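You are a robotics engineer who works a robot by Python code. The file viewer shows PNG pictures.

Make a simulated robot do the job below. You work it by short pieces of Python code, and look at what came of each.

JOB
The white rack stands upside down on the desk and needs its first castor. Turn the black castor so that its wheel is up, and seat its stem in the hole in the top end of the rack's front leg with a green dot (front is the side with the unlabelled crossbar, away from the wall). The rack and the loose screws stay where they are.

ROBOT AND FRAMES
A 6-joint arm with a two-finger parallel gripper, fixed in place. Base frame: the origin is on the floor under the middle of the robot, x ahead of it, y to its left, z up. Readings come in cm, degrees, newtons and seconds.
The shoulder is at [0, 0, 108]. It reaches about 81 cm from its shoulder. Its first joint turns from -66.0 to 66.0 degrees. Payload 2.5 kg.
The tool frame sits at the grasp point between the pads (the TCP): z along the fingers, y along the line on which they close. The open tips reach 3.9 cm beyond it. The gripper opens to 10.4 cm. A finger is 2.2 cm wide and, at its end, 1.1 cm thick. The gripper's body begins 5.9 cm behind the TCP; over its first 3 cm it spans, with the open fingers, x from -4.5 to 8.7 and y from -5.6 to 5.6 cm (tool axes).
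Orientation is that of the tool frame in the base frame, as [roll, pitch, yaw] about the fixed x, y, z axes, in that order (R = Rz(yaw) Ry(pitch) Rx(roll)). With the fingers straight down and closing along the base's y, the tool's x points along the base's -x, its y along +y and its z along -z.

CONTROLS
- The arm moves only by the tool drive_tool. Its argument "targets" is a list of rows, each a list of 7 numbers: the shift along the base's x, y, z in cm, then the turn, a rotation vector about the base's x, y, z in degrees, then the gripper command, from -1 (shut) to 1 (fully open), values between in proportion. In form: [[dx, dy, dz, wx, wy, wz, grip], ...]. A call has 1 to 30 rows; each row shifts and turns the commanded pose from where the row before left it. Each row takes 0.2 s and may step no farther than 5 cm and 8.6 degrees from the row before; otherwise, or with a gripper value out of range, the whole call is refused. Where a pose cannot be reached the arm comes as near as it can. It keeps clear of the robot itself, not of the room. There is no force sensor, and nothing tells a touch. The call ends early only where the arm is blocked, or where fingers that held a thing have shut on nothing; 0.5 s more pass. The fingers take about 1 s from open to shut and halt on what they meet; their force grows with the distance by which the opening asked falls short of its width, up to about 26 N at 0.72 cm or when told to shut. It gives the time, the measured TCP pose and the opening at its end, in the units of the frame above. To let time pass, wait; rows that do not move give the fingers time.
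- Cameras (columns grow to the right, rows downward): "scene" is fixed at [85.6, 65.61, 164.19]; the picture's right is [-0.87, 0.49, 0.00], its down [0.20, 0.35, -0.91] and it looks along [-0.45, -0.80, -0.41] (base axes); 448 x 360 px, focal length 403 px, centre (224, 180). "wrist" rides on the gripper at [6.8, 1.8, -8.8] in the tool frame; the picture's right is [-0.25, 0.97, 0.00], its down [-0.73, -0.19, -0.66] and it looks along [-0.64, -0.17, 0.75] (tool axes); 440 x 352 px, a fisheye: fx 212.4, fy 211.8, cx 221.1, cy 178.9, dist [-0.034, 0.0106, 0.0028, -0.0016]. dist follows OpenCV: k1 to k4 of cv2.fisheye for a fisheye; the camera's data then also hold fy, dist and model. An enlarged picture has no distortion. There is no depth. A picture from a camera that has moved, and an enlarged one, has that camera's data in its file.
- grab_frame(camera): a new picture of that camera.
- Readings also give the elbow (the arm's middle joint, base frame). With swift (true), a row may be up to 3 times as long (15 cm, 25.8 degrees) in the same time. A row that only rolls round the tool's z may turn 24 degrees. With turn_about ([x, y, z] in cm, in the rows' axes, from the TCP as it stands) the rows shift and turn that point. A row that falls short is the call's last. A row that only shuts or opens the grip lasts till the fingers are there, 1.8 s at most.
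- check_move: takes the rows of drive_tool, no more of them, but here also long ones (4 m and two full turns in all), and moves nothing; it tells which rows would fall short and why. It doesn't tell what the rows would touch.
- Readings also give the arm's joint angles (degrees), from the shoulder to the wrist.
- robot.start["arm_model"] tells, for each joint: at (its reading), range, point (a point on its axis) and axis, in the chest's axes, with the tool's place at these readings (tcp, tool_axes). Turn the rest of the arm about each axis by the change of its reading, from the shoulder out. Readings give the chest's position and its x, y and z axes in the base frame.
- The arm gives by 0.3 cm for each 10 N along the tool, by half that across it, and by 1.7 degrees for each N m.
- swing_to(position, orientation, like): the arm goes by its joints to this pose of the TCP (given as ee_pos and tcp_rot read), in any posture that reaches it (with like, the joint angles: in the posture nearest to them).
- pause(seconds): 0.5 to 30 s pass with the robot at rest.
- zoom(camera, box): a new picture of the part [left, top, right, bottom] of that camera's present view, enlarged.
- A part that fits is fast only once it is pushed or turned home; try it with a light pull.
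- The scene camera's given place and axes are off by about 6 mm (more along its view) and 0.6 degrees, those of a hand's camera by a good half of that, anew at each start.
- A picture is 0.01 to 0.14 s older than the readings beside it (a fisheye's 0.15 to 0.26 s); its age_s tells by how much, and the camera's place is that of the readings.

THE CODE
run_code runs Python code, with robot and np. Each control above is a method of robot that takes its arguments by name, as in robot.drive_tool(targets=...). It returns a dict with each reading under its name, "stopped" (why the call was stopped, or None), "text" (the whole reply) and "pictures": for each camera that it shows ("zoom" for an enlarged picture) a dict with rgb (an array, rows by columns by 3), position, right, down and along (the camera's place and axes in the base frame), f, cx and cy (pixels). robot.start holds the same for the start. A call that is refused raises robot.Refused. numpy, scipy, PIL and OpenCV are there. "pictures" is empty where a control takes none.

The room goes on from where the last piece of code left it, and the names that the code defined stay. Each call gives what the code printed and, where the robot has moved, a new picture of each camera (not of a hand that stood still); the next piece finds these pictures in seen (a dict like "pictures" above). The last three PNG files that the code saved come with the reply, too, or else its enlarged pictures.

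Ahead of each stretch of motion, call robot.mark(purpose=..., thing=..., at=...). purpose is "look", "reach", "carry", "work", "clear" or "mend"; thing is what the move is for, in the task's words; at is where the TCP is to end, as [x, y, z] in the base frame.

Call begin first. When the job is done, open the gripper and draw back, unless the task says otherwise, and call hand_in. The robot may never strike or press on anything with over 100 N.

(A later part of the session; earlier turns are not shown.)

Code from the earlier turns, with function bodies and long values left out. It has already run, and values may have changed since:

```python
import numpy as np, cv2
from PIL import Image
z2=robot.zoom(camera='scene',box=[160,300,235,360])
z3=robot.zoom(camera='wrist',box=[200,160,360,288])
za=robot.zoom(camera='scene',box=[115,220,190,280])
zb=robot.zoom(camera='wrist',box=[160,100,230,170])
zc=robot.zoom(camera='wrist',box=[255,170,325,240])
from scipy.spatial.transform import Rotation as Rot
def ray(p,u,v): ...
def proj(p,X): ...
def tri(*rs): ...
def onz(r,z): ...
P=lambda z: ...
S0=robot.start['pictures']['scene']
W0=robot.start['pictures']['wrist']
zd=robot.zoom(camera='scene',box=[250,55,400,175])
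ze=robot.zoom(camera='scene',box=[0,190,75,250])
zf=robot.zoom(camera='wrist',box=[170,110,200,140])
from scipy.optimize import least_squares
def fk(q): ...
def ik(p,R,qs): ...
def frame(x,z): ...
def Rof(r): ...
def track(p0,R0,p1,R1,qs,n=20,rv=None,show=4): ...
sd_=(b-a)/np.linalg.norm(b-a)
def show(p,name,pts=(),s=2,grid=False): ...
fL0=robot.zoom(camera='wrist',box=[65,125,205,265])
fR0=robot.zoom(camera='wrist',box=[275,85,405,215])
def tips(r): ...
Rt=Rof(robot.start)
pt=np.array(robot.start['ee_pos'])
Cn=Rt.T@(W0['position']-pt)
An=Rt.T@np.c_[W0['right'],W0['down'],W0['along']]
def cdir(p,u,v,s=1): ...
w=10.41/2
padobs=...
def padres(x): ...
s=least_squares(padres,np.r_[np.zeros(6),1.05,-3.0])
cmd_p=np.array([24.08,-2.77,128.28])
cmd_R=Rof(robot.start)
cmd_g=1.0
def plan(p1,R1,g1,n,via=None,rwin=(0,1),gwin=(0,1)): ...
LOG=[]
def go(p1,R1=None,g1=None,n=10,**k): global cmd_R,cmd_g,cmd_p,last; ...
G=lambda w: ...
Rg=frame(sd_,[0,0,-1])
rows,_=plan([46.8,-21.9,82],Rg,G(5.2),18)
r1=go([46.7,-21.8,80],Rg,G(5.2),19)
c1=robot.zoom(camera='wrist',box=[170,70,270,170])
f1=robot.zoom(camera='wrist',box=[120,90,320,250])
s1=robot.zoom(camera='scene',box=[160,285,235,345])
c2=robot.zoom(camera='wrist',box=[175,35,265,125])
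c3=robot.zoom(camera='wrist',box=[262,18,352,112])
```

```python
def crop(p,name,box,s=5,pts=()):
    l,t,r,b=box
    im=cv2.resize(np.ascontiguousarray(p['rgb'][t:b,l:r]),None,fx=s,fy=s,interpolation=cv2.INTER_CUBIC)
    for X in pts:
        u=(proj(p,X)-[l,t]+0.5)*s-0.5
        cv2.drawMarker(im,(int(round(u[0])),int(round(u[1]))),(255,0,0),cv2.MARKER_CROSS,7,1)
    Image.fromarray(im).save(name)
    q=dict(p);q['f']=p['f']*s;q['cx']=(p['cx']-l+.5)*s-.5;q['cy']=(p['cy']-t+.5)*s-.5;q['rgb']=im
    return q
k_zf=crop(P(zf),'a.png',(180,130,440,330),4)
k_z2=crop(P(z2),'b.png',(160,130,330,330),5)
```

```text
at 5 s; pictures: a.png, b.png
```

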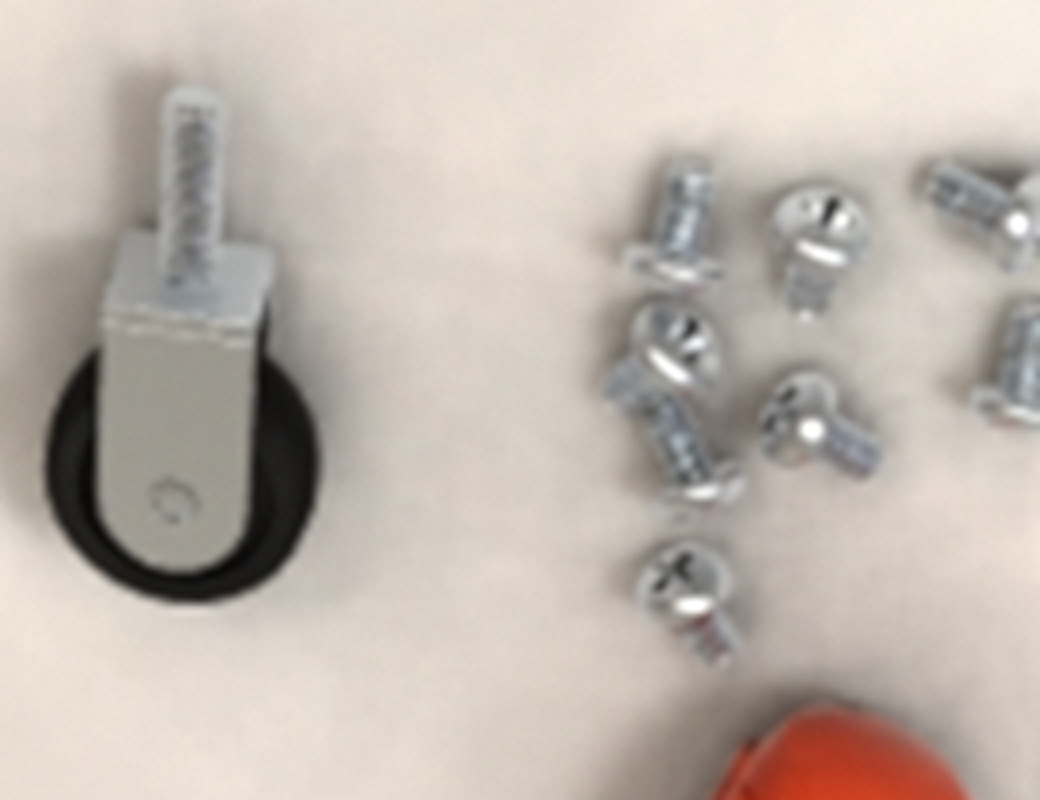

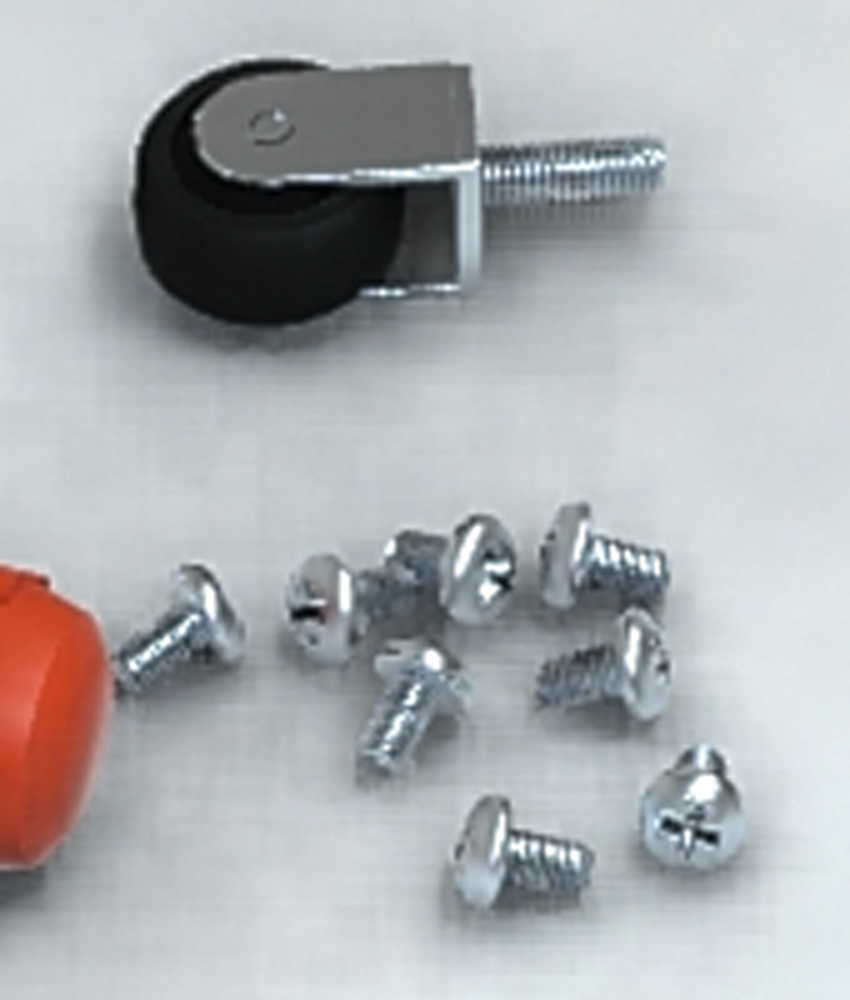

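```python
Cn=np.array([6.83,1.78,-8.78])
al=np.array([-0.636,-0.167,0.7535]);al/=np.linalg.norm(al);rt=np.cross(al,[0,0,1]);rt/=np.linalg.norm(rt);An=np.c_[rt,np.cross(al,rt),al];print(An)
orth=lambda M:Rot.from_matrix(M).as_matrix()
Sp=S0['position'];SA=orth(np.c_[S0['right'],S0['down'],S0['along']])
POS=[]
def addpose(r,p):
    A=orth(np.c_[p['right'],p['down'],p['along']]);Rc=A@An.T;pc=p['position']-Rc@Cn
    R=Rot.from_matrix([Rc,Rof(r)]).mean().as_matrix();pp=(pc+np.array(r['ee_pos']))/2
    print('pose',len(POS),pc,r['ee_pos'],np.degrees(Rot.from_matrix(Rc@Rof(r).T).as_rotvec()))
    POS.append((pp,R));return len(POS)-1
addpose(robot.start,W0);addpose(r1,P(c2))
OBS=[] # cam, pose, name, dir, sigma
def ob(cam,pose,p,s,sig,**kw):
    for k,uv in kw.items(): OBS.append((cam,pose,k,cdir(p,uv[0],uv[1],s),sig))
ob('w',0,k_zf,1,.0006,axle=(175,502),cTL=(103,305),cTR=(258,322),cBR=(276,250),cBL=(124,232),tip=(195,97),s1=(826,211),s2=(688,337),s3=(675,573))
ob('w',0,P(zb),1,.002,sdt=(185,438));ob('w',1,P(f1),2,.003,sdt=(632,731))
ob('s',0,k_z2,1,.0004,axle=(271,126),cTL=(471,65),cTR=(478,160),cBR=(481,291),tip=(666,167),s1=(664,665),s2=(497,578))
ob('w',1,P(c2),2,.0015,axle=(461,711),cTL=(301,465),cTR=(494,413),cBR=(488,365),cBL=(317,412),tip=(328,120))
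ob('w',1,P(c3),2,.002,s1=(368,317),s2=(241,528),s3=(240,762))
ob('s',0,P(zd),3,.0005,g0=(630,739),g1=(723,722),g2=(621,835),g3=(712,816))
ob('s',1,P(s1),2,.0003,g0=(307,167),g1=(436,158),g2=(309,252),g3=(437,242))
w=5.16/2
padobs=padobs[:8]+[(cdir(P(f1),257,294,2),1,-w,1),(cdir(P(f1),307,403,2),-1,-w,1),(cdir(P(f1),125,661,2),1,-w,0),(cdir(P(f1),223,768,2),-1,-w,0),
(cdir(P(f1),594,208,2),1,w,1),(cdir(P(f1),718,547,2),1,w,0),(cdir(P(f1),724,696,2),-1,w,0)]
rv2=lambda v:Rot.from_rotvec(np.radians(v)).as_matrix()
def BA(verbose=True):
    global CAL
    names=sorted({o[2] for o in OBS if o[2] not in('g0','g1','g2','g3')});npz=len(POS)
    def un(x):
        C=Cn+x[:3];A=rv2(x[3:6])@An;S=Sp+x[8:11];B=rv2(x[11:14])@SA
        ps=[(POS[i][0]+x[18+6*i:21+6*i],rv2(x[21+6*i:24+6*i])@POS[i][1]) for i in range(npz)]
        pts={n:x[18+6*npz+3*i:21+6*npz+3*i] for i,n in enumerate(names)}
        a,Y,z1,z2=x[14:18];pts.update(g0=np.array([-a,Y,z1]),g1=np.array([a,Y,z1]),g2=np.array([-a,Y,z2]),g3=np.array([a,Y,z2]))
        return C,A,S,B,ps,pts
    def res(x):
        C,A,S,B,ps,pts=un(x);r=[]
        for cam,i,n,d,sig in OBS:
            p,R=ps[i];X=pts[n]
            if n in('g0','g1','g2','g3') or n.startswith('T'): X=p+R@X
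            e=(R@A).T@(X-p-R@C) if cam=='w' else B.T@(X-S)
            r+=list((e/np.linalg.norm(e)-d)/sig)
        return np.r_[r,padres(x[:8]),x[8:11]/.6,x[11:14]/.5,x[18:18+6*npz]/np.tile([.06]*3+[.1]*3,npz)]
    x0=np.r_[np.zeros(6),1.05,-2.93,np.zeros(6),1.6,5.6,-9,-6.5,np.zeros(6*npz)]
    for n in names:
        rs=[]
        for cam,i,m,d,sig in OBS:
            if m==n:
                p,R=POS[i];o,dd=(p+R@Cn,R@An@d) if cam=='w' else (Sp,SA@d)
                rs.append((R.T@(o-p),R.T@dd) if n.startswith('T') else (o,dd))
        x0=np.r_[x0,tri(*rs)[0]]
    s=least_squares(res,x0);CAL=un(s.x);cov=np.sqrt(np.diag(np.linalg.inv(s.jac.T@s.jac)))
    print('cost',s.cost,len(s.fun),'\nwrist',s.x[:8],cov[:8],'\nscene',s.x[8:14],cov[8:14],'g',s.x[14:18])
    print(s.x[18:18+6*npz].reshape(-1,6))
    for i,n in enumerate(names): print(n,CAL[5][n],cov[18+6*npz+3*i:21+6*npz+3*i])
    print([(o[0],o[1],o[2],round(float(np.linalg.norm(s.fun[3*j:3*j+3])),1)) for j,o in enumerate(OBS) if np.linalg.norm(s.fun[3*j:3*j+3])>1.5])
BA()
```

```text
[[-0.254 -0.729 -0.636]
 [ 0.967 -0.191 -0.167]
 [ 0.    -0.658  0.753]]
pose 0 [ 24.082  -2.825 128.18 ] [24.05, -2.75, 128.33] [-0.103 -0.103  0.043]
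pose 1 [ 46.637 -21.701  79.881] [46.67, -21.77, 79.78] [0.049 0.066 0.072]
cost 1082.135359152543 174 
wrist [-0.765  0.01   0.799 -0.202 -0.26   0.782  1.031 -3.122] [0.021 0.023 0.044 0.09  0.116 0.121 0.011 0.037] 
scene [-0.512 -0.32   0.177 -0.114  0.491 -0.296] [0.392 0.494 0.503 0.164 0.182 0.23 ] g [ 1.491  5.557 -9.87  -7.417]
[[ 0.011 -0.001  0.005 -0.043 -0.067 -0.012]
 [-0.006  0.004 -0.007  0.02   0.039  0.017]]
axle [ 45.632 -20.624  75.162] [0.076 0.07  0.139]
cBL [ 43.407 -20.427  73.592] [0.077 0.077 0.213]
cBR [ 44.023 -19.095  73.508] [0.072 0.067 0.14 ]
cTL [ 43.426 -20.469  75.102] [0.07  0.07  0.146]
cTR [ 44.014 -19.085  75.203] [0.071 0.065 0.137]
s1 [ 44.927 -13.445  73.999] [0.074 0.067 0.111]
s2 [ 45.839 -15.213  74.018] [0.075 0.067 0.117]
s3 [ 48.3   -16.246  73.987] [0.108 0.068 0.184]
sdt [ 62.337 -26.449  74.714] [0.396 0.202 0.305]
tip [ 41.98  -19.018  74.279] [0.068 0.066 0.138]
[]
at 5 s; pictures: none, as the robot has not moved
```

```python
from scipy.optimize import minimize_scalar
DZ={}
def padres(x):
    C=Cn+x[:3];A=Rot.from_rotvec(np.radians(x[3:6])).as_matrix()@An;r=[]
    for wv in sorted({abs(o[2]) for o in padobs}):
        def f(dz):
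            rr=[]
            for d,sx,y,tip in padobs:
                if abs(y)!=wv: continue
                X=np.array([sx*x[6],y,dz+(3.87 if tip else x[7])]);e=A.T@(X-C);e/=np.linalg.norm(e);rr+=list((e-d)/0.003)
            return np.array(rr)
        dz=0
        if wv<5:
            dz=1.0
            for _ in range(3):
                a=f(dz);J=(f(dz+1e-4)-a)/1e-4;dz-=J@a/(J@J)
        DZ[wv]=dz;r+=list(f(dz))
    return np.r_[r,x[:3]/0.4,x[3:6]/0.35]
BA();print(DZ)
```

```text
cost 20.587718981681366 174 
wrist [-0.874 -0.071  0.529 -0.074 -0.098  0.328  1.041 -2.898] [0.021 0.022 0.044 0.089 0.116 0.12  0.011 0.037] 
scene [-0.893 -0.379  0.323 -0.13   0.481 -0.084] [0.393 0.496 0.502 0.165 0.182 0.231] g [  1.488   5.41  -10.096  -7.647]
[[ 0.003 -0.016 -0.002 -0.117 -0.067 -0.035]
 [ 0.006  0.02  -0.001  0.056  0.085 -0.007]]
axle [ 45.666 -20.685  75.502] [0.076 0.07  0.139]
cBL [ 43.449 -20.513  73.925] [0.076 0.077 0.212]
cBR [ 44.052 -19.179  73.835] [0.072 0.067 0.14 ]
cTL [ 43.472 -20.55   75.437] [0.069 0.07  0.146]
cTR [ 44.049 -19.167  75.53 ] [0.07  0.065 0.137]
s1 [ 44.917 -13.538  74.301] [0.074 0.067 0.112]
s2 [ 45.838 -15.296  74.328] [0.075 0.066 0.117]
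s3 [ 48.31  -16.307  74.267] [0.107 0.068 0.183]
sdt [ 62.513 -26.436  74.863] [0.399 0.201 0.309]
tip [ 42.018 -19.119  74.598] [0.068 0.066 0.138]
[]
{2.58: np.float64(-0.9916204367276574), 5.205: 0}
at 5 s; pictures: none, as the robot has not moved
```

```python
yw=np.radians(156.6);sx=np.array([np.cos(yw),np.sin(yw),0]);Rg=frame(sx,[0,0,-1])
pg=np.array([45.666,-20.685,76.9])-0.15*sx
robot.mark(purpose='reach',thing='black castor',at=[float(v) for v in pg])
r2=go(pg,Rg,G(3.6),6,via=[[pg[0],pg[1],79]],gwin=(0.1,0.8))
c4=robot.zoom(camera='wrist',box=[165,70,285,190])
s2=robot.zoom(camera='scene',box=[160,285,235,345])
addpose(r2,P(c4))
show(P(c4),'a.png');show(P(s2),'b.png')
```

```text
time: 6.1
ee_pos: [45.77, -20.64, 76.8]
tcp_rot: [-180.0, 0.1, 156.8]
width: 3.58
joint angles: [24.3, 68.6, 0.0, 74.1, -11.2, 43.2, -12.2]
elbow: [28.92, -13.1, 117.63]
joints allow a turn about the tool's z of: [180.0, -160.0]
chest position: [0.01, -0.08, 107.94]
chest axes: [[1.0, 0.0, 0.0], [0.0, 1.0, 0.0], [0.0, 0.0, 1.0]]
err [-0.034  0.105 -0.1  ] [-0.04  -0.092  0.2  ]
pose 2 [ 45.896 -20.733  76.748] [45.77, -20.64, 76.8] [0.059 0.1   0.006]
at 6 s; pictures: scene, wrist, a.png, b.png
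```

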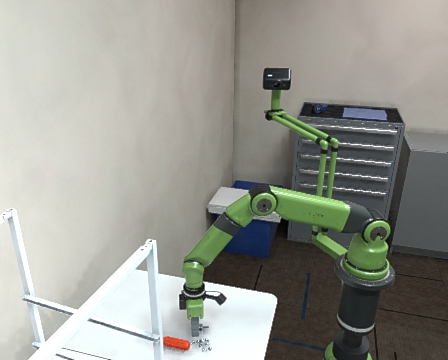

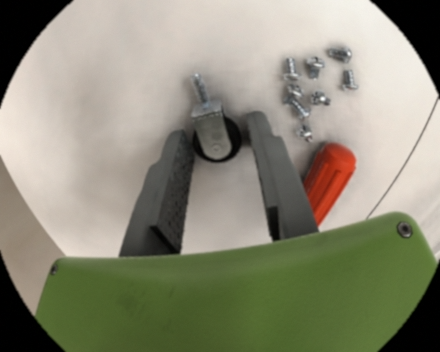

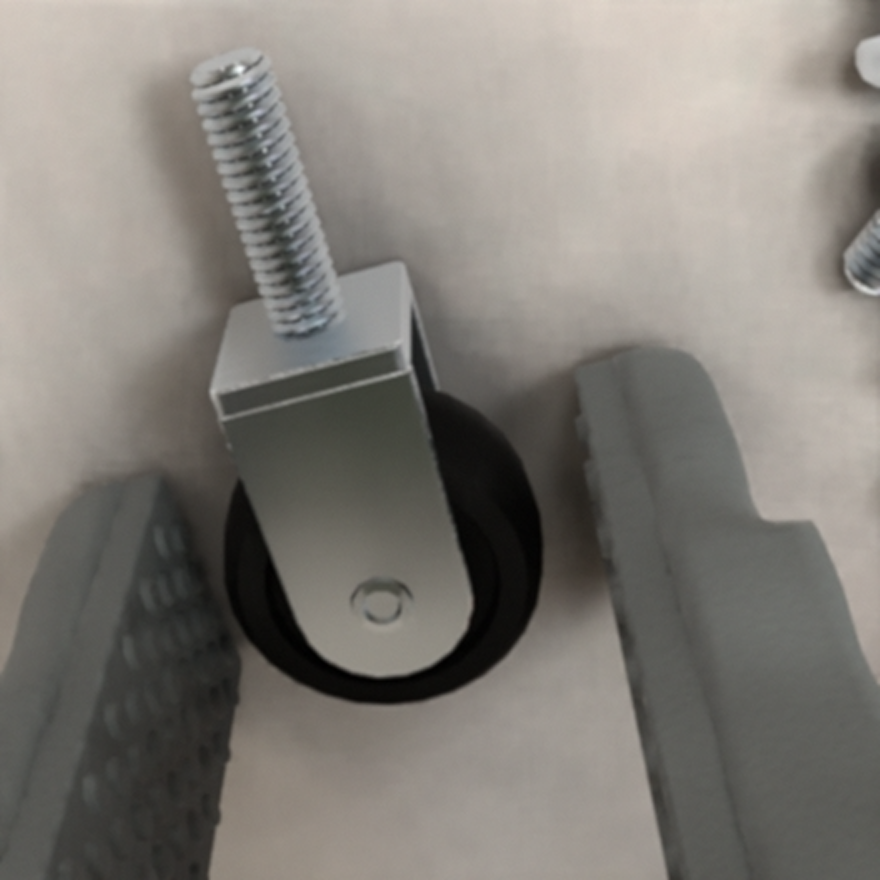

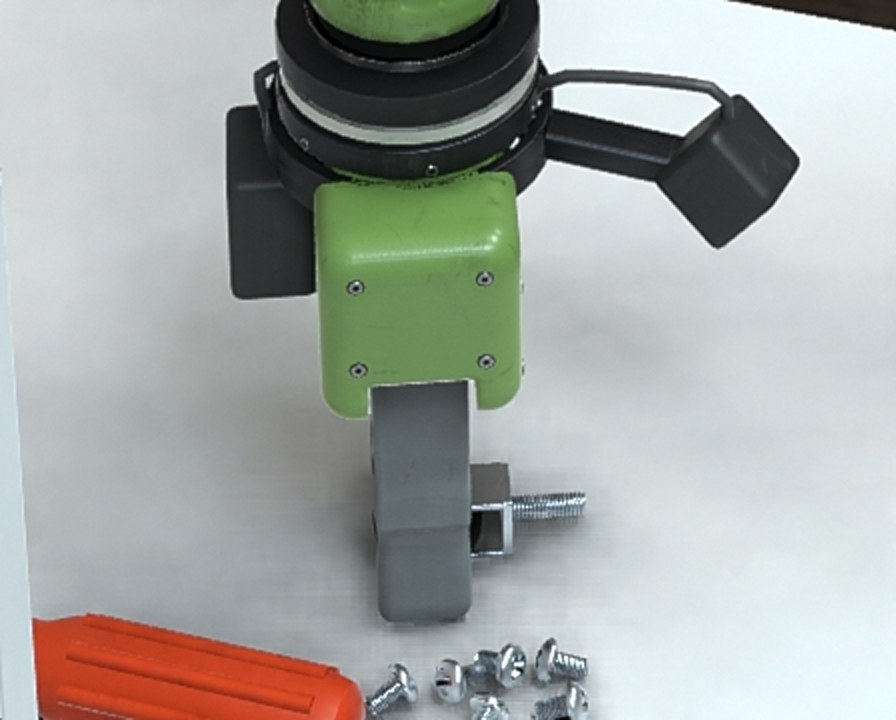

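```python
ob('w',2,P(c4),2,.0015,axle=(382,603),cTL=(210,390),cTR=(411,339),cBR=(404,261),cBL=(233,306),tip=(228,67))
ob('s',2,P(s2),2,.0003,g0=(355.5,287.5),g1=(484.5,279),g2=(358,370),g3=(486,361))
w=3.59/2
padobs+=[(cdir(P(c4),162,476,2),1,-w,1),(cdir(P(c4),241,655,2),-1,-w,1),(cdir(P(c4),575,368,2),1,w,1)]
BA();print(DZ)
p,R=CAL[4][2]
for n in('axle','cTL','cTR','cBL','cBR','tip'): print(n,R.T@(CAL[5][n]-p))
```

```text
cost 30.890873085582246 219 
wrist [-0.871 -0.071  0.541 -0.081 -0.147  0.327  1.037 -2.891] [0.021 0.021 0.043 0.084 0.108 0.117 0.01  0.036] 
scene [-1.119 -0.362  0.257 -0.145  0.455  0.029] [0.371 0.493 0.479 0.158 0.175 0.218] g [  1.492   5.393 -10.069  -7.622]
[[-0.001 -0.02  -0.009 -0.134 -0.056 -0.036]
 [ 0.022  0.017  0.016  0.049  0.034  0.01 ]
 [-0.01   0.006 -0.009  0.026  0.065 -0.038]]
axle [ 45.685 -20.692  75.519] [0.058 0.054 0.103]
cBL [ 43.482 -20.521  73.905] [0.057 0.063 0.165]
cBR [ 44.077 -19.189  73.87 ] [0.053 0.05  0.114]
cTL [ 43.492 -20.553  75.456] [0.051 0.055 0.113]
cTR [ 44.078 -19.151  75.538] [0.053 0.049 0.107]
s1 [ 44.937 -13.547  74.33 ] [0.057 0.051 0.093]
s2 [ 45.858 -15.303  74.358] [0.058 0.051 0.097]
s3 [ 48.334 -16.313  74.292] [0.095 0.053 0.174]
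sdt [ 62.522 -26.428  74.915] [0.394 0.193 0.302]
tip [ 42.066 -19.138  74.663] [0.049 0.05  0.115]
[('w', 2, 'tip', 1.6)]
{2.58: np.float64(-0.9906211860032116), 5.205: 0, 1.795: np.float64(-1.1929272314262898)}
axle [ 0.121 -0.065  1.246]
cTL [ 2.19  -0.803  1.31 ]
cTR [2.206 0.717 1.228]
cBL [ 2.212 -0.777  2.861]
cBR [2.191 0.681 2.896]
tip [ 4.06  -0.065  2.104]
at 6 s; pictures: none, as the robot has not moved
```

```python
d=-0.05*Rg[:,1]+np.array([0,0,-0.15])
r3=robot.drive_tool(targets=[[*map(float,d),0,0,0,G(3.0)],[0,0,0,0,0,0,G(2.4)],[0,0,0,0,0,0,-1]])
cmd_p=cmd_p+d;cmd_g=-1;print(r3['text'])
c5=robot.zoom(camera='wrist',box=[165,70,285,190])
s3=robot.zoom(camera='scene',box=[160,285,235,345])
addpose(r3,P(c5))
show(P(c5),'a.png');show(P(s3),'b.png')
```

```text
time: 7.1
ee_pos: [45.64, -20.73, 76.72]
tcp_rot: [-180.0, 0.0, 156.8]
width: 2.75
joint angles: [24.4, 68.8, 0.0, 74.0, -11.2, 43.3, -12.3]
elbow: [29.14, -12.9, 117.27]
joints allow a turn about the tool's z of: [180.0, -160.0]
chest position: [0.01, -0.08, 107.94]
chest axes: [[1.0, 0.0, 0.0], [0.0, 1.0, 0.0], [0.0, 0.0, 1.0]]
pose 3 [ 45.703 -20.667  76.612] [45.64, -20.73, 76.72] [ 0.053  0.042 -0.09 ]
at 7 s; pictures: scene, wrist, a.png, b.png
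```

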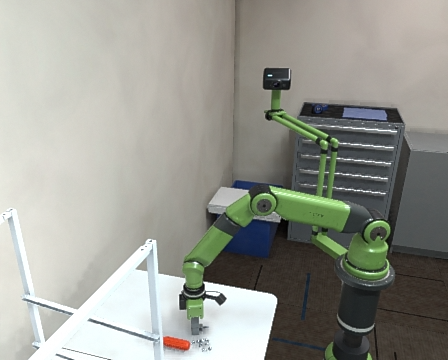

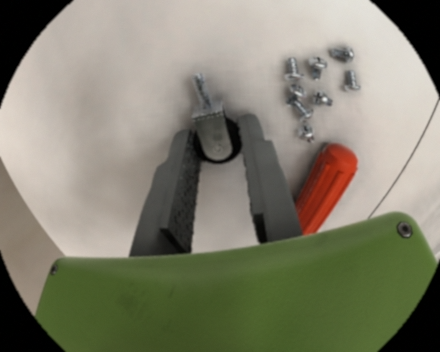

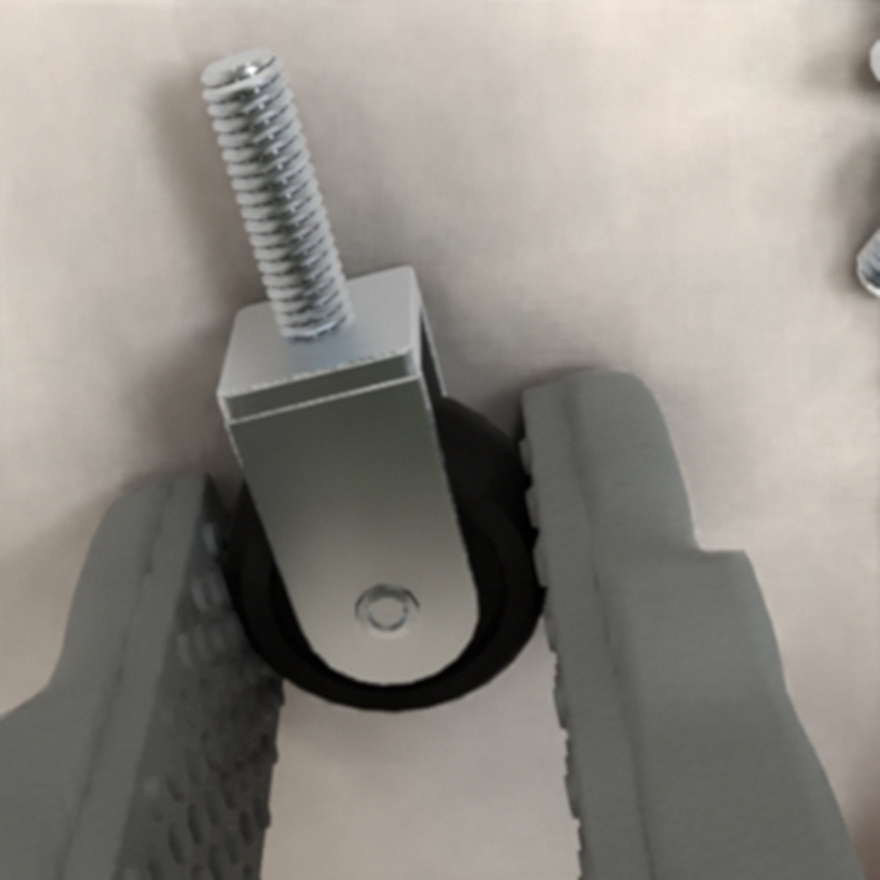

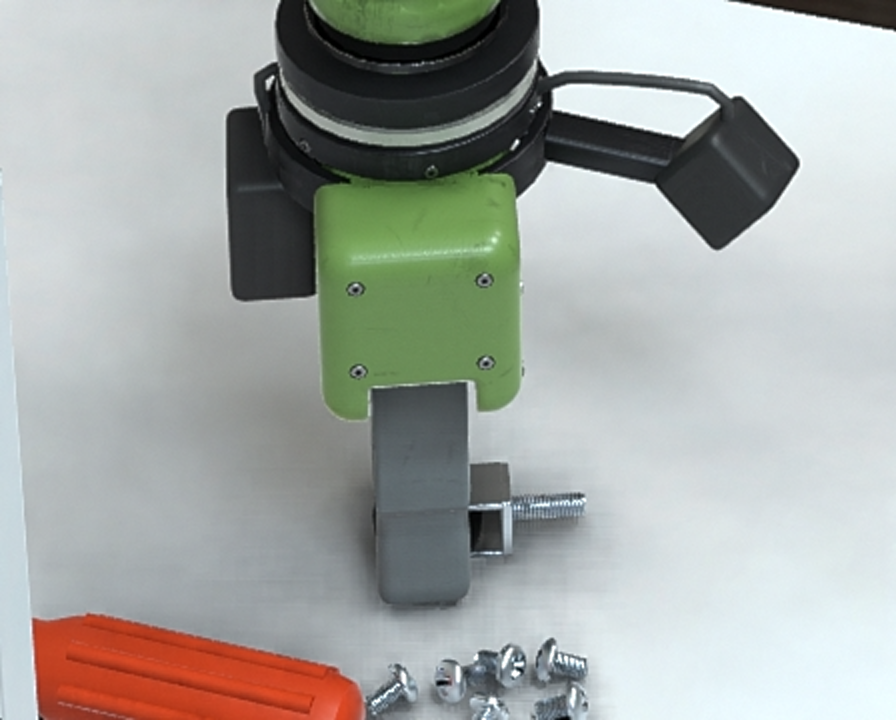

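```python
def cal(p,pose=None):
    q=dict(p);C,A,S,B,ps,pts=CAL
    if pose is None: o,M=S,B
    else:
        pp,R=ps[pose] if pose<len(ps) else POS[pose];o,M=pp+R@C,R@A
    q['position']=o;q['right'],q['down'],q['along']=M.T;return q
o,d1=ray(cal(P(zc),0),141,5);_,d2=ray(cal(P(zc),0),270,388)
n=np.cross(d1,d2);n/=np.linalg.norm(n);print(n)
so,sd=ray(cal(P(za)),213,127)
t=(o-so)@n/(sd@n);H=so+t*sd;print('top',H,t)
for uv in((168,44),(61,146),(276,113),(165,192)): print(onz(ray(cal(P(z3),0),*uv),73.8))
print('rear top',onz(ray(cal(P(ze)),65,119),H[2]))
yf=np.radians(-25);zf_=np.array([np.cos(yf),np.sin(yf),0]);Rf=frame([0,0,-1],zf_)
TIP=np.array([4.05,0,2.0])
pf=H+[0,0,2.5]-Rf@TIP;print(pf)
via=[cmd_p+[0,0,25],pf-14*zf_+[0,0,2]]
rows,path=plan(pf,Rf,-1,28,via=via,rwin=(0.1,0.9))
print(np.linalg.norm(np.array(rows)[:,:3],axis=1).max(),np.linalg.norm(np.array(rows)[:,3:6],axis=1).max())
q=np.array(r3['joint angles'])
for p,R in path:
    q,e=ik(p,R,q);T=p+R@TIP;print(p.round(1),q.round(0),round(e,2),'tip dxy %.1f dz %.1f'%(np.linalg.norm((T-H)[:2]),(T-H)[2]))
print(robot.check_move(targets=rows)['text'])
```

```text
[ 0.163 -0.987 -0.008]
top [ 66.238   6.967 126.777] 71.7535759543673
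[66.519  7.47  73.8  ]
[ 87.538 -16.968  73.8  ]
[89.119 26.817 73.8  ]
[110.02    3.042  73.8  ]
rear top [ 86.61  -17.345 126.777]
[ 64.425   7.812 133.327]
4.684671727559994 6.0115166208217925
[ 45.8 -20.8  77. ] [ 24.  68.   0.  74. -11.  44. -12.] 0.0 tip dxy 35.6 dz -51.7
[ 45.8 -20.8  77.8] [ 24.  67.   0.  75. -11.  44. -12.] 0.0 tip dxy 35.6 dz -50.9
[ 45.8 -20.7  79.2] [ 24.  65.   0.  76. -12.  45. -13.] 0.0 tip dxy 35.5 dz -49.6
[ 45.8 -20.5  81. ] [ 24.  62.   0.  78. -12.  45. -12.] 0.0 tip dxy 35.3 dz -47.9
[ 45.9 -20.1  83.2] [ 24.  59.   0.  81. -12.  44. -12.] 0.0 tip dxy 35.0 dz -45.7
[ 46.  -19.5  85.9] [ 23.  54.   0.  85. -11.  42. -10.] 0.0 tip dxy 34.4 dz -43.2
[ 46.2 -18.5  88.9] [ 22.  49.   0.  89. -11.  39.  -8.] 0.0 tip dxy 33.6 dz -40.4
[ 46.5 -17.3  92.3] [ 20.  43.   0.  93. -11.  37.  -4.] 0.0 tip dxy 32.4 dz -37.3
[ 46.9 -15.7  95.9] [ 18.  37.   0.  97. -13.  34.   0.] 0.0 tip dxy 31.0 dz -34.0
[ 47.3 -13.8  99.7] [ 15.  31.   0. 100. -16.  32.   7.] 0.0 tip dxy 29.2 dz -30.4
[ 47.9 -11.7 103.6] [ 11.  26.   0. 102. -22.  31.  16.] 0.0 tip dxy 27.2 dz -26.8
[ 48.6  -9.3 107.6] [  7.  21.   0. 102. -30.  30.  27.] 0.0 tip dxy 25.0 dz -23.1
[ 49.4  -6.8 111.4] [  2.  18.   0. 102. -40.  32.  38.] 0.0 tip dxy 22.7 dz -19.4
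[ 50.3  -4.3 115.2] [ -3.  15.   0. 100. -50.  34.  49.] 0.0 tip dxy 20.3 dz -15.9
[ 51.4  -1.8 118.7] [ -8.  14.   0.  97. -60.  38.  57.] 0.0 tip dxy 17.8 dz -12.5
[ 52.5   0.6 121.8] [-12.  15.   0.  94. -70.  42.  64.] 0.0 tip dxy 15.5 dz -9.4
[ 53.7   2.7 124.7] [-16.  16.   0.  90. -78.  46.  69.] 0.0 tip dxy 13.3 dz -6.6
[ 55.    4.5 127.1] [-19.  18.   0.  86. -85.  49.  73.] 0.0 tip dxy 11.2 dz -4.2
[ 56.3   6.  129.1] [-21.  20.   0.  82. -91.  52.  76.] 0.0 tip dxy 9.3 dz -2.1
[ 57.7   7.1 130.7] [-22.  23.   0.  78. -97.  53.  79.] 0.0 tip dxy 7.6 dz -0.5
[ 59.    7.9 131.8] [ -23.   25.    0.   74. -102.   55.   81.] 0.0 tip dxy 6.0 dz 0.8
[ 60.2   8.3 132.6] [ -23.   28.    0.   71. -106.   55.   83.] 0.0 tip dxy 4.6 dz 1.6
[ 61.4   8.5 133.1] [ -22.   30.    0.   69. -109.   55.   84.] 0.0 tip dxy 3.3 dz 2.2
[ 62.4   8.4 133.3] [ -22.   32.    0.   66. -111.   55.   85.] 0.0 tip dxy 2.2 dz 2.5
[ 63.2   8.3 133.4] [ -21.   33.    0.   64. -111.   54.   85.] 0.0 tip dxy 1.3 dz 2.6
[ 63.9   8.  133.4] [ -21.   34.    0.   62. -110.   54.   84.] 0.0 tip dxy 0.6 dz 2.6
[ 64.3   7.9 133.3] [ -20.   35.    0.   61. -110.   53.   84.] 0.0 tip dxy 0.2 dz 2.5
[ 64.4   7.8 133.3] [ -20.   35.    0.   60. -110.   53.   84.] 0.0 tip dxy 0.0 dz 2.5
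every row is in reach
at 7 s; pictures: scene, wrist
```

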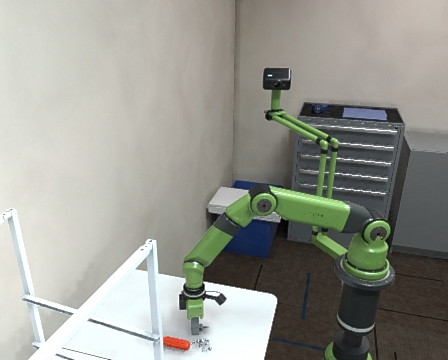

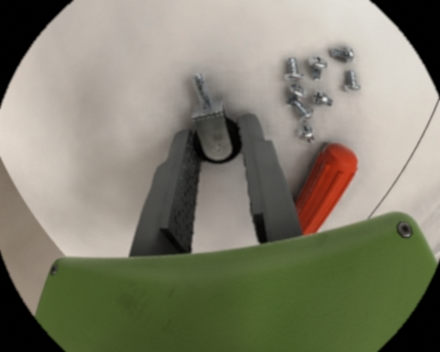

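```python
pf=np.array([66.3,7.15,126.9+2.2])-Rf@TIP
robot.mark(purpose='carry',thing='black castor',at=[float(v) for v in pf])
r4=go(pf,Rf,-1,28,via=[cmd_p+[0,0,25],pf-13*zf_+[0,0,3]],rwin=(0.1,0.9))
c6=robot.zoom(camera='wrist',box=[165,70,285,190])
c7=robot.zoom(camera='wrist',box=[135,5,255,125])
s4=robot.zoom(camera='scene',box=[115,195,190,255])
addpose(r4,P(c6))
show(P(c6),'a.png');show(P(c7),'b.png');show(P(s4),'c.png',s=3)
```

```text
time: 13.0
ee_pos: [64.47, 8.08, 133.11]
tcp_rot: [24.3, 89.9, -0.5]
width: 2.75
joint angles: [-20.3, 35.6, 0.0, 60.7, -110.4, 53.0, 85.0]
elbow: [19.82, 7.45, 132.95]
joints allow a turn about the tool's z of: [80.0, -250.0]
chest position: [0.01, -0.08, 107.94]
chest axes: [[1.0, 0.0, 0.0], [0.0, 1.0, 0.0], [0.0, 0.0, 1.0]]
err [-0.017  0.085 -0.04 ] [-0.001 -0.1    0.2  ]
pose 4 [ 64.352   8.068 132.971] [64.47, 8.08, 133.11] [-0.054 -0.024 -0.076]
at 13 s; pictures: scene, wrist, a.png, b.png, c.png
```

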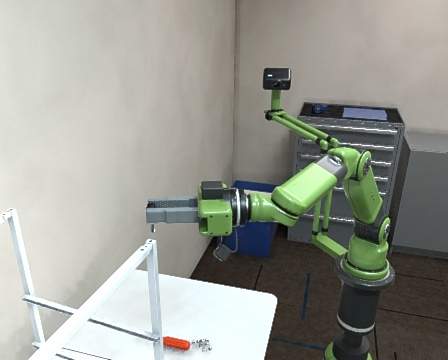

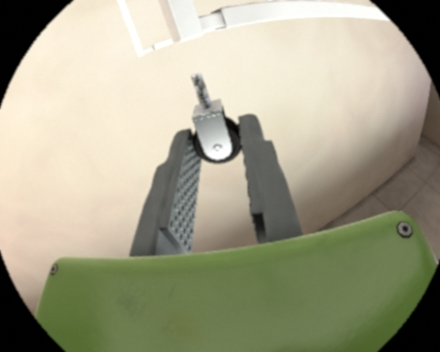

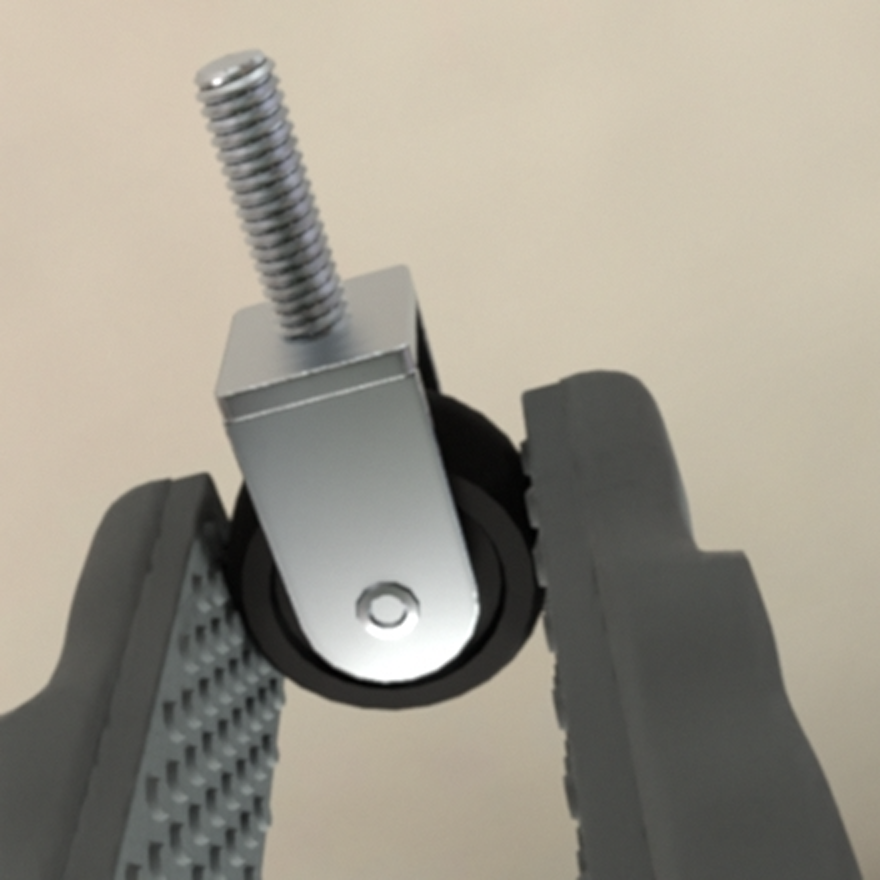

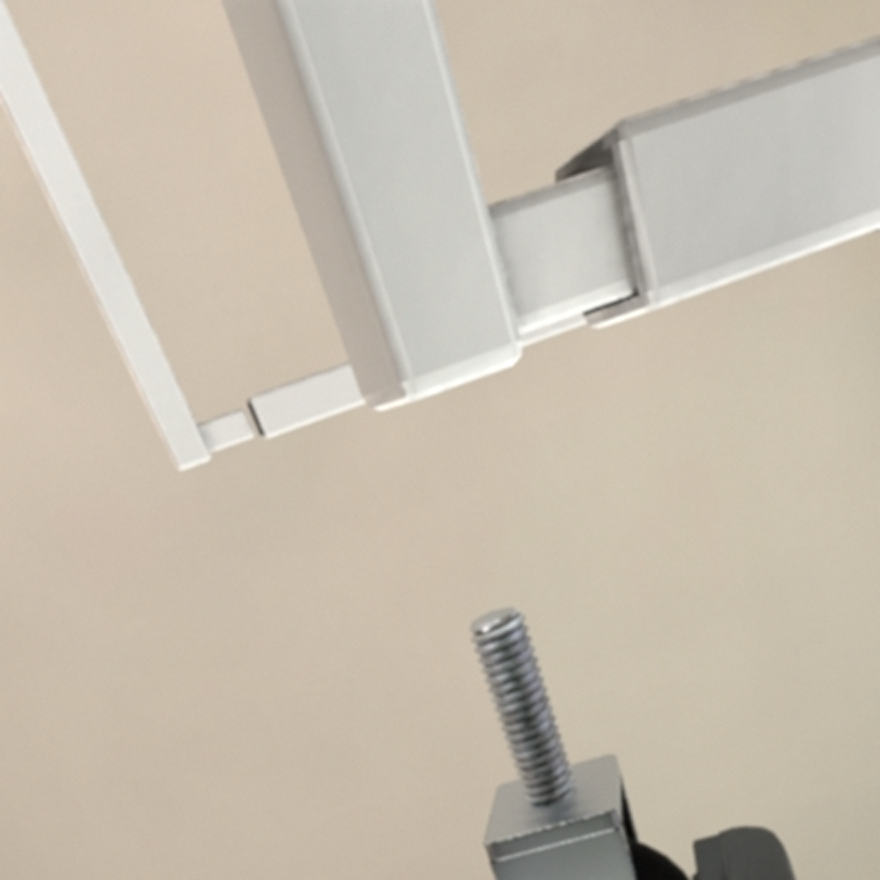

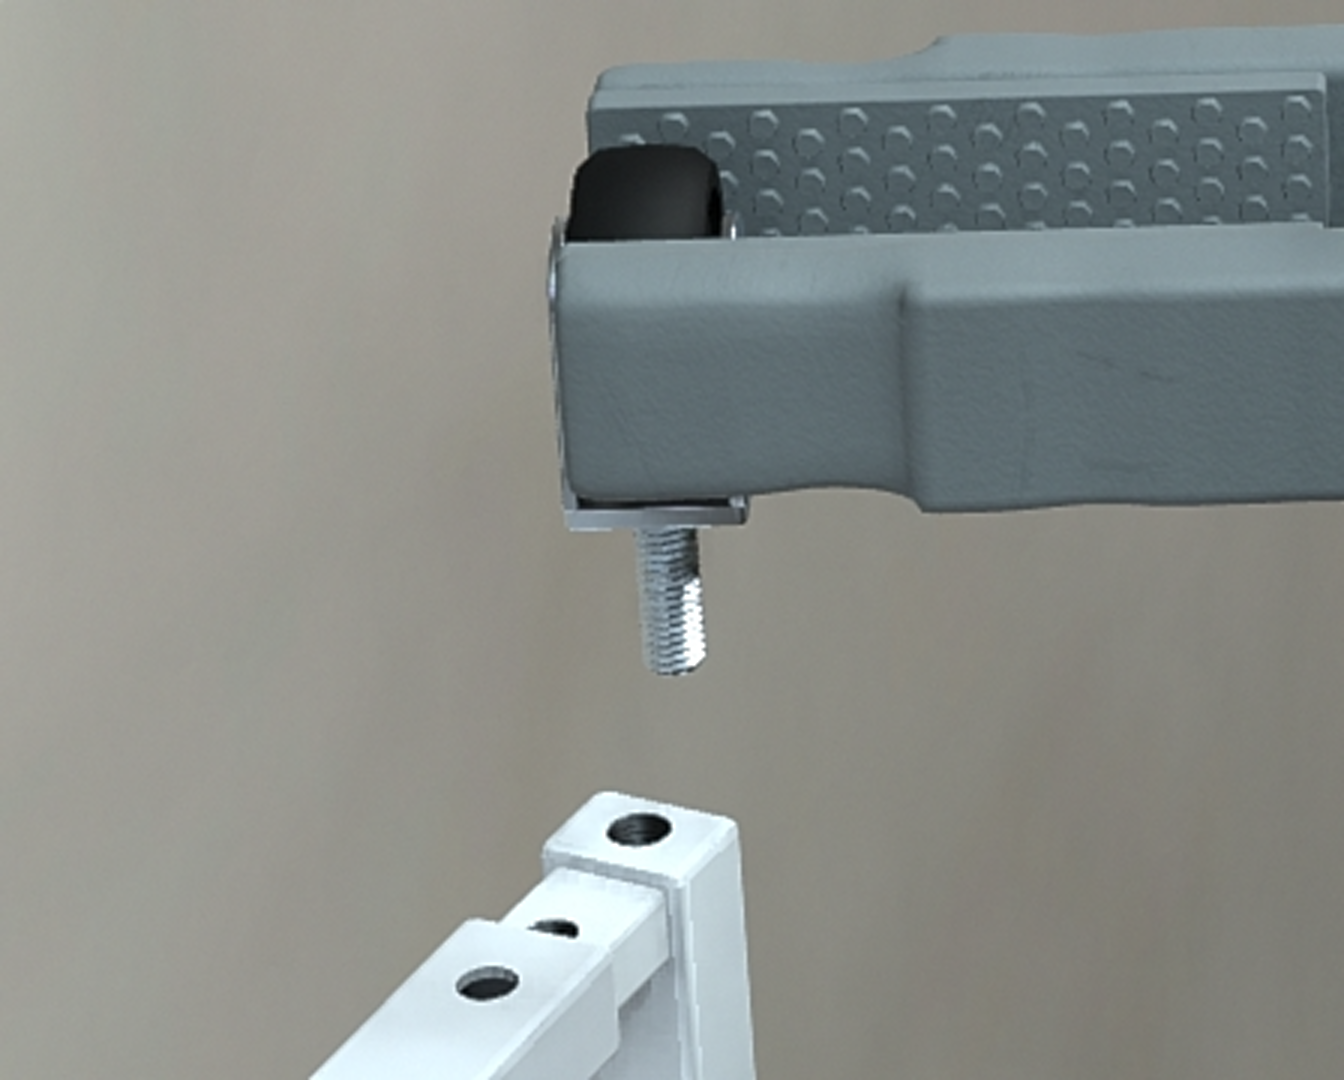

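```python
from scipy.ndimage import map_coordinates,gaussian_filter1d
def edge(p,a,b,s,hw=4,nseg=6):
    im=p['rgb'].astype(float);a=(np.array(a)+.5)/s-.5;b=(np.array(b)+.5)/s-.5
    d=(b-a)/np.linalg.norm(b-a);nn=np.array([-d[1],d[0]]);offs=np.arange(-hw,hw+.01,.1);out=[]
    for k in range(nseg):
        ts=np.linspace(k/nseg,(k+1)/nseg,30);base=a+ts[:,None]*(b-a)
        g=base[:,None,:]+offs[None,:,None]*nn
        pr=np.stack([map_coordinates(im[...,c],[g[...,1],g[...,0]],order=3,mode='nearest').mean(0) for c in range(3)])
        gr=np.linalg.norm(gaussian_filter1d(pr,4,axis=1,order=1),axis=0);out.append(((k+.5)/nseg,offs[gr.argmax()]))
    out=np.array(out);c=np.polyfit(out[:,0],out[:,1],1);print('  offs',out[:,1].round(1))
    return a+nn*c[1],b+nn*(c[0]+c[1])
def pln(p,e):
    o,d1=ray(p,*e[0]);_,d2=ray(p,*e[1]);n=np.cross(d1,d2);return n/np.linalg.norm(n)
def mid(p,e1,e2):
    n=pln(p,e1)+pln(p,e2);return n/np.linalg.norm(n)
def hit(r,o,n): return r[0]+r[1]*((o-r[0])@n)/(r[1]@n)
w7=cal(P(c7),4);w6=cal(P(c6),4);sc=cal(P(s4))
nleg=mid(w7,edge(w7,(226,12),(349,352),2),edge(w7,(437,10),(487,195),2))
nst=mid(w6,edge(w6,(197,98),(268,300),2),edge(w6,(277,72),(343,275),2))
nss=mid(sc,edge(sc,(634,535),(644,660),3),edge(sc,(698,532),(707,655),3))
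print(nleg,nst,nss)
Hh=hit(ray(sc,(639.5+.5)/3-.5,(829.5+.5)/3-.5),w7['position'],nleg)
Tp=hit(ray(w6,(232+.5)/2-.5,(70+.5)/2-.5),sc['position'],nss)
ax=np.cross(nst,nss);ax/=np.linalg.norm(ax)
print('hole',Hh,'tip',Tp,'axis',ax,'diff tool',Rf.T@(Hh-Tp),'tip tool',POS[4][1].T@(Tp-POS[4][0]))
cs=[onz(ray(sc,(u+.5)/3-.5,(v+.5)/3-.5),Hh[2]) for u,v in((600,789),(742,819),(682,882),(538,850))]
print(np.array(cs)-Hh,np.mean(cs,0)-Hh)
crop(sc,'a.png',(160,150,280,320),6,[Hh,Tp,[Tp[0],Tp[1],Hh[2]]]);show(w7,'b.png',[Hh,Tp,[Tp[0],Tp[1],Hh[2]]]+cs)
s5=robot.zoom(camera='scene',box=[180,185,255,245]);show(P(s5),'c.png')
```

```text
offs [0.5 0.7 0.9 1.1 1.3 1.4]
  offs [3.1 3.1 3.2 3.2 3.3 3.3]
  offs [-2.4 -2.1 -2.  -1.8 -2.  -1.7]
  offs [2.5 1.  1.6 2.  1.9 2.4]
  offs [-3.2 -2.4 -2.1  0.4  0.1  0.6]
  offs [0.5 0.6 1.1 1.3 1.1 0.8]
[-0.55  -0.835  0.005] [-0.568 -0.823  0.012] [ 0.94  -0.336  0.055]
hole [ 66.363   7.353 127.032] tip [ 65.925   7.401 128.948] axis [-0.043  0.044  0.998] diff tool [1.916 0.142 0.417] tip tool [4.096 0.023 1.649]
[[ 0.086 -0.878  0.   ]
 [-0.928  0.293  0.   ]
 [-0.037  1.074  0.   ]
 [ 0.973 -0.118  0.   ]] [0.024 0.093 0.   ]
at 13 s; pictures: a.png, b.png, c.png
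```

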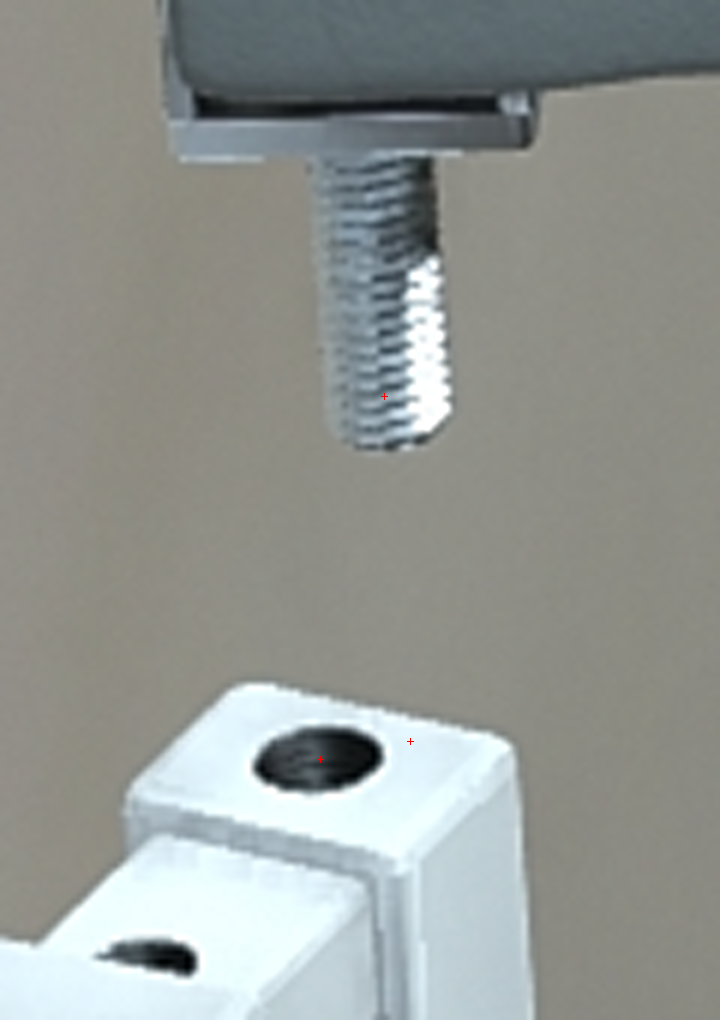

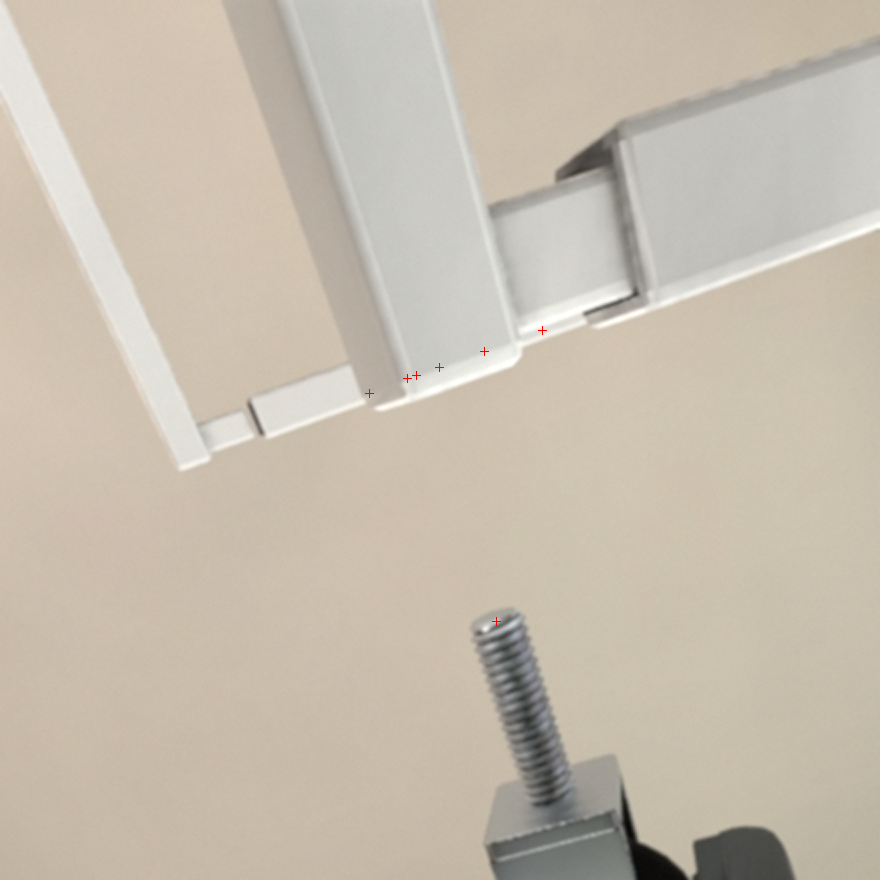

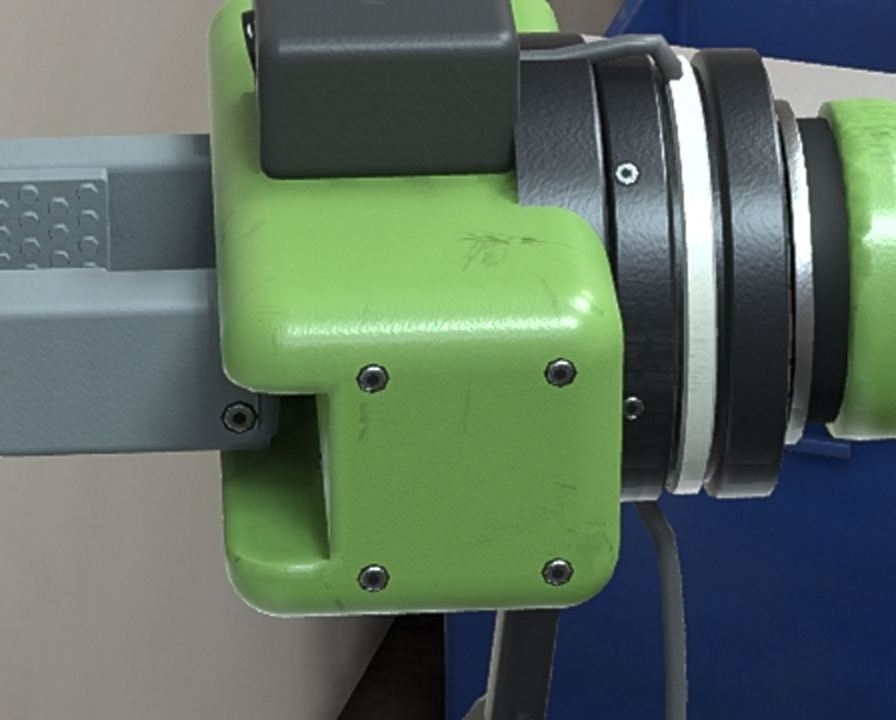

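```python
ob('s',4,P(s5),2,.0003,g0=(560.5,372),g1=(557,572),g2=(372.5,379),g3=(373.5,578.5))
BA()
w7=cal(P(c7),4);w6=cal(P(c6),4);sc=cal(P(s4));k=crop(sc,'a.png',(160,150,280,320),6)
eL=(edge(w7,(226,12),(349,352),2),edge(w7,(433,10),(483,195),2))
nleg=mid(w7,*eL)
nst=mid(w6,edge(w6,(197,98),(268,300),2),edge(w6,(277,72),(343,275),2))
nss=mid(k,((308,170),(326,425)),((437,165),(452,410)))
Hh=hit(ray(k,318.5,759),w7['position'],nleg)
Tp=hit(ray(w6,(232+.5)/2-.5,(70+.5)/2-.5),sc['position'],nss)
ax=np.cross(nst,nss);ax/=np.linalg.norm(ax)
print('hole',Hh,'tip',Tp,'axis',ax,'diff tool',Rf.T@(Hh-Tp),'tip tool',CAL[4][4][1].T@(Tp-CAL[4][4][0]))
cs=[onz(ray(k,u,v),Hh[2]) for u,v in((240,678),(524,738),(402,866),(116,802))]
print(np.array(cs)-Hh,np.mean(cs,0)-Hh)
print('hole dia',np.linalg.norm(onz(ray(k,253,762),Hh[2])-onz(ray(k,384,756),Hh[2])))
crop(sc,'a.png',(160,150,280,320),6,[Hh,Tp,[Tp[0],Tp[1],Hh[2]]]);k7=crop(w7,'b.png',(100,0,300,220),5,[Hh]+cs)
print(w7['rgb'][30,215:235].mean(1).round(),w7['rgb'][30,115:130].mean(1).round(),eL)
```

```text
cost 33.53734268936103 243 
wrist [-0.868 -0.073  0.525 -0.089 -0.127  0.311  1.038 -2.902] [0.02  0.021 0.042 0.084 0.108 0.116 0.01  0.036] 
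scene [-0.47  -0.153  0.499 -0.216  0.524 -0.265] [0.175 0.448 0.122 0.13  0.086 0.165] g [  1.499   5.613 -10.362  -7.914]
[[ 0.024 -0.032 -0.026 -0.146 -0.065 -0.035]
 [ 0.021  0.019  0.015  0.074  0.064 -0.015]
 [-0.007  0.001 -0.007  0.012  0.076 -0.042]
 [ 0.    -0.     0.     0.     0.    -0.   ]
 [-0.033  0.013  0.012  0.007 -0.001  0.014]]
axle [ 45.65  -20.668  75.608] [0.055 0.052 0.093]
cBL [ 43.463 -20.5    73.99 ] [0.056 0.062 0.159]
cBR [ 44.052 -19.174  73.962] [0.052 0.049 0.104]
cTL [ 43.468 -20.525  75.558] [0.05  0.053 0.102]
cTR [ 44.053 -19.135  75.628] [0.051 0.048 0.098]
s1 [ 44.923 -13.547  74.376] [0.056 0.051 0.089]
s2 [ 45.839 -15.301  74.413] [0.057 0.051 0.093]
s3 [ 48.314 -16.309  74.337] [0.095 0.053 0.172]
sdt [ 62.553 -26.44   74.886] [0.394 0.193 0.303]
tip [ 42.052 -19.122  74.755] [0.048 0.049 0.105]
[('s', 0, 'tip', 2.0), ('w', 2, 'tip', 1.8)]
  offs [0.5 0.7 0.9 1.1 1.3 1.4]
  offs [1.6 1.7 1.6 1.9 2.  2.2]
  offs [-2.4 -2.1 -2.  -1.8 -2.  -1.7]
  offs [2.5 1.  1.6 2.  1.9 2.4]
hole [ 66.547   7.209 127.114] tip [ 66.09    7.276 129.002] axis [-0.002  0.017  1.   ] diff tool [1.889 0.133 0.442] tip tool [ 4.054 -0.02   1.886]
[[ 0.08  -0.885  0.   ]
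 [-0.935  0.3    0.   ]
 [-0.019  1.097  0.   ]
 [ 0.984 -0.104  0.   ]] [0.027 0.102 0.   ]
hole dia 0.6256034850843666
[200. 200. 200. 203. 212. 213. 206. 197. 191. 190. 190. 189. 189. 189.
 188. 189. 189. 190. 189. 189.] [195. 196. 196. 197. 196. 194. 185. 177. 174. 174. 174. 174. 172. 173.
 173.] ((array([112.349,   5.895]), array([172.801, 176.274])), (array([214.828,   5.134]), array([239.133,  97.822])))
at 13 s; pictures: a.png, b.png
```

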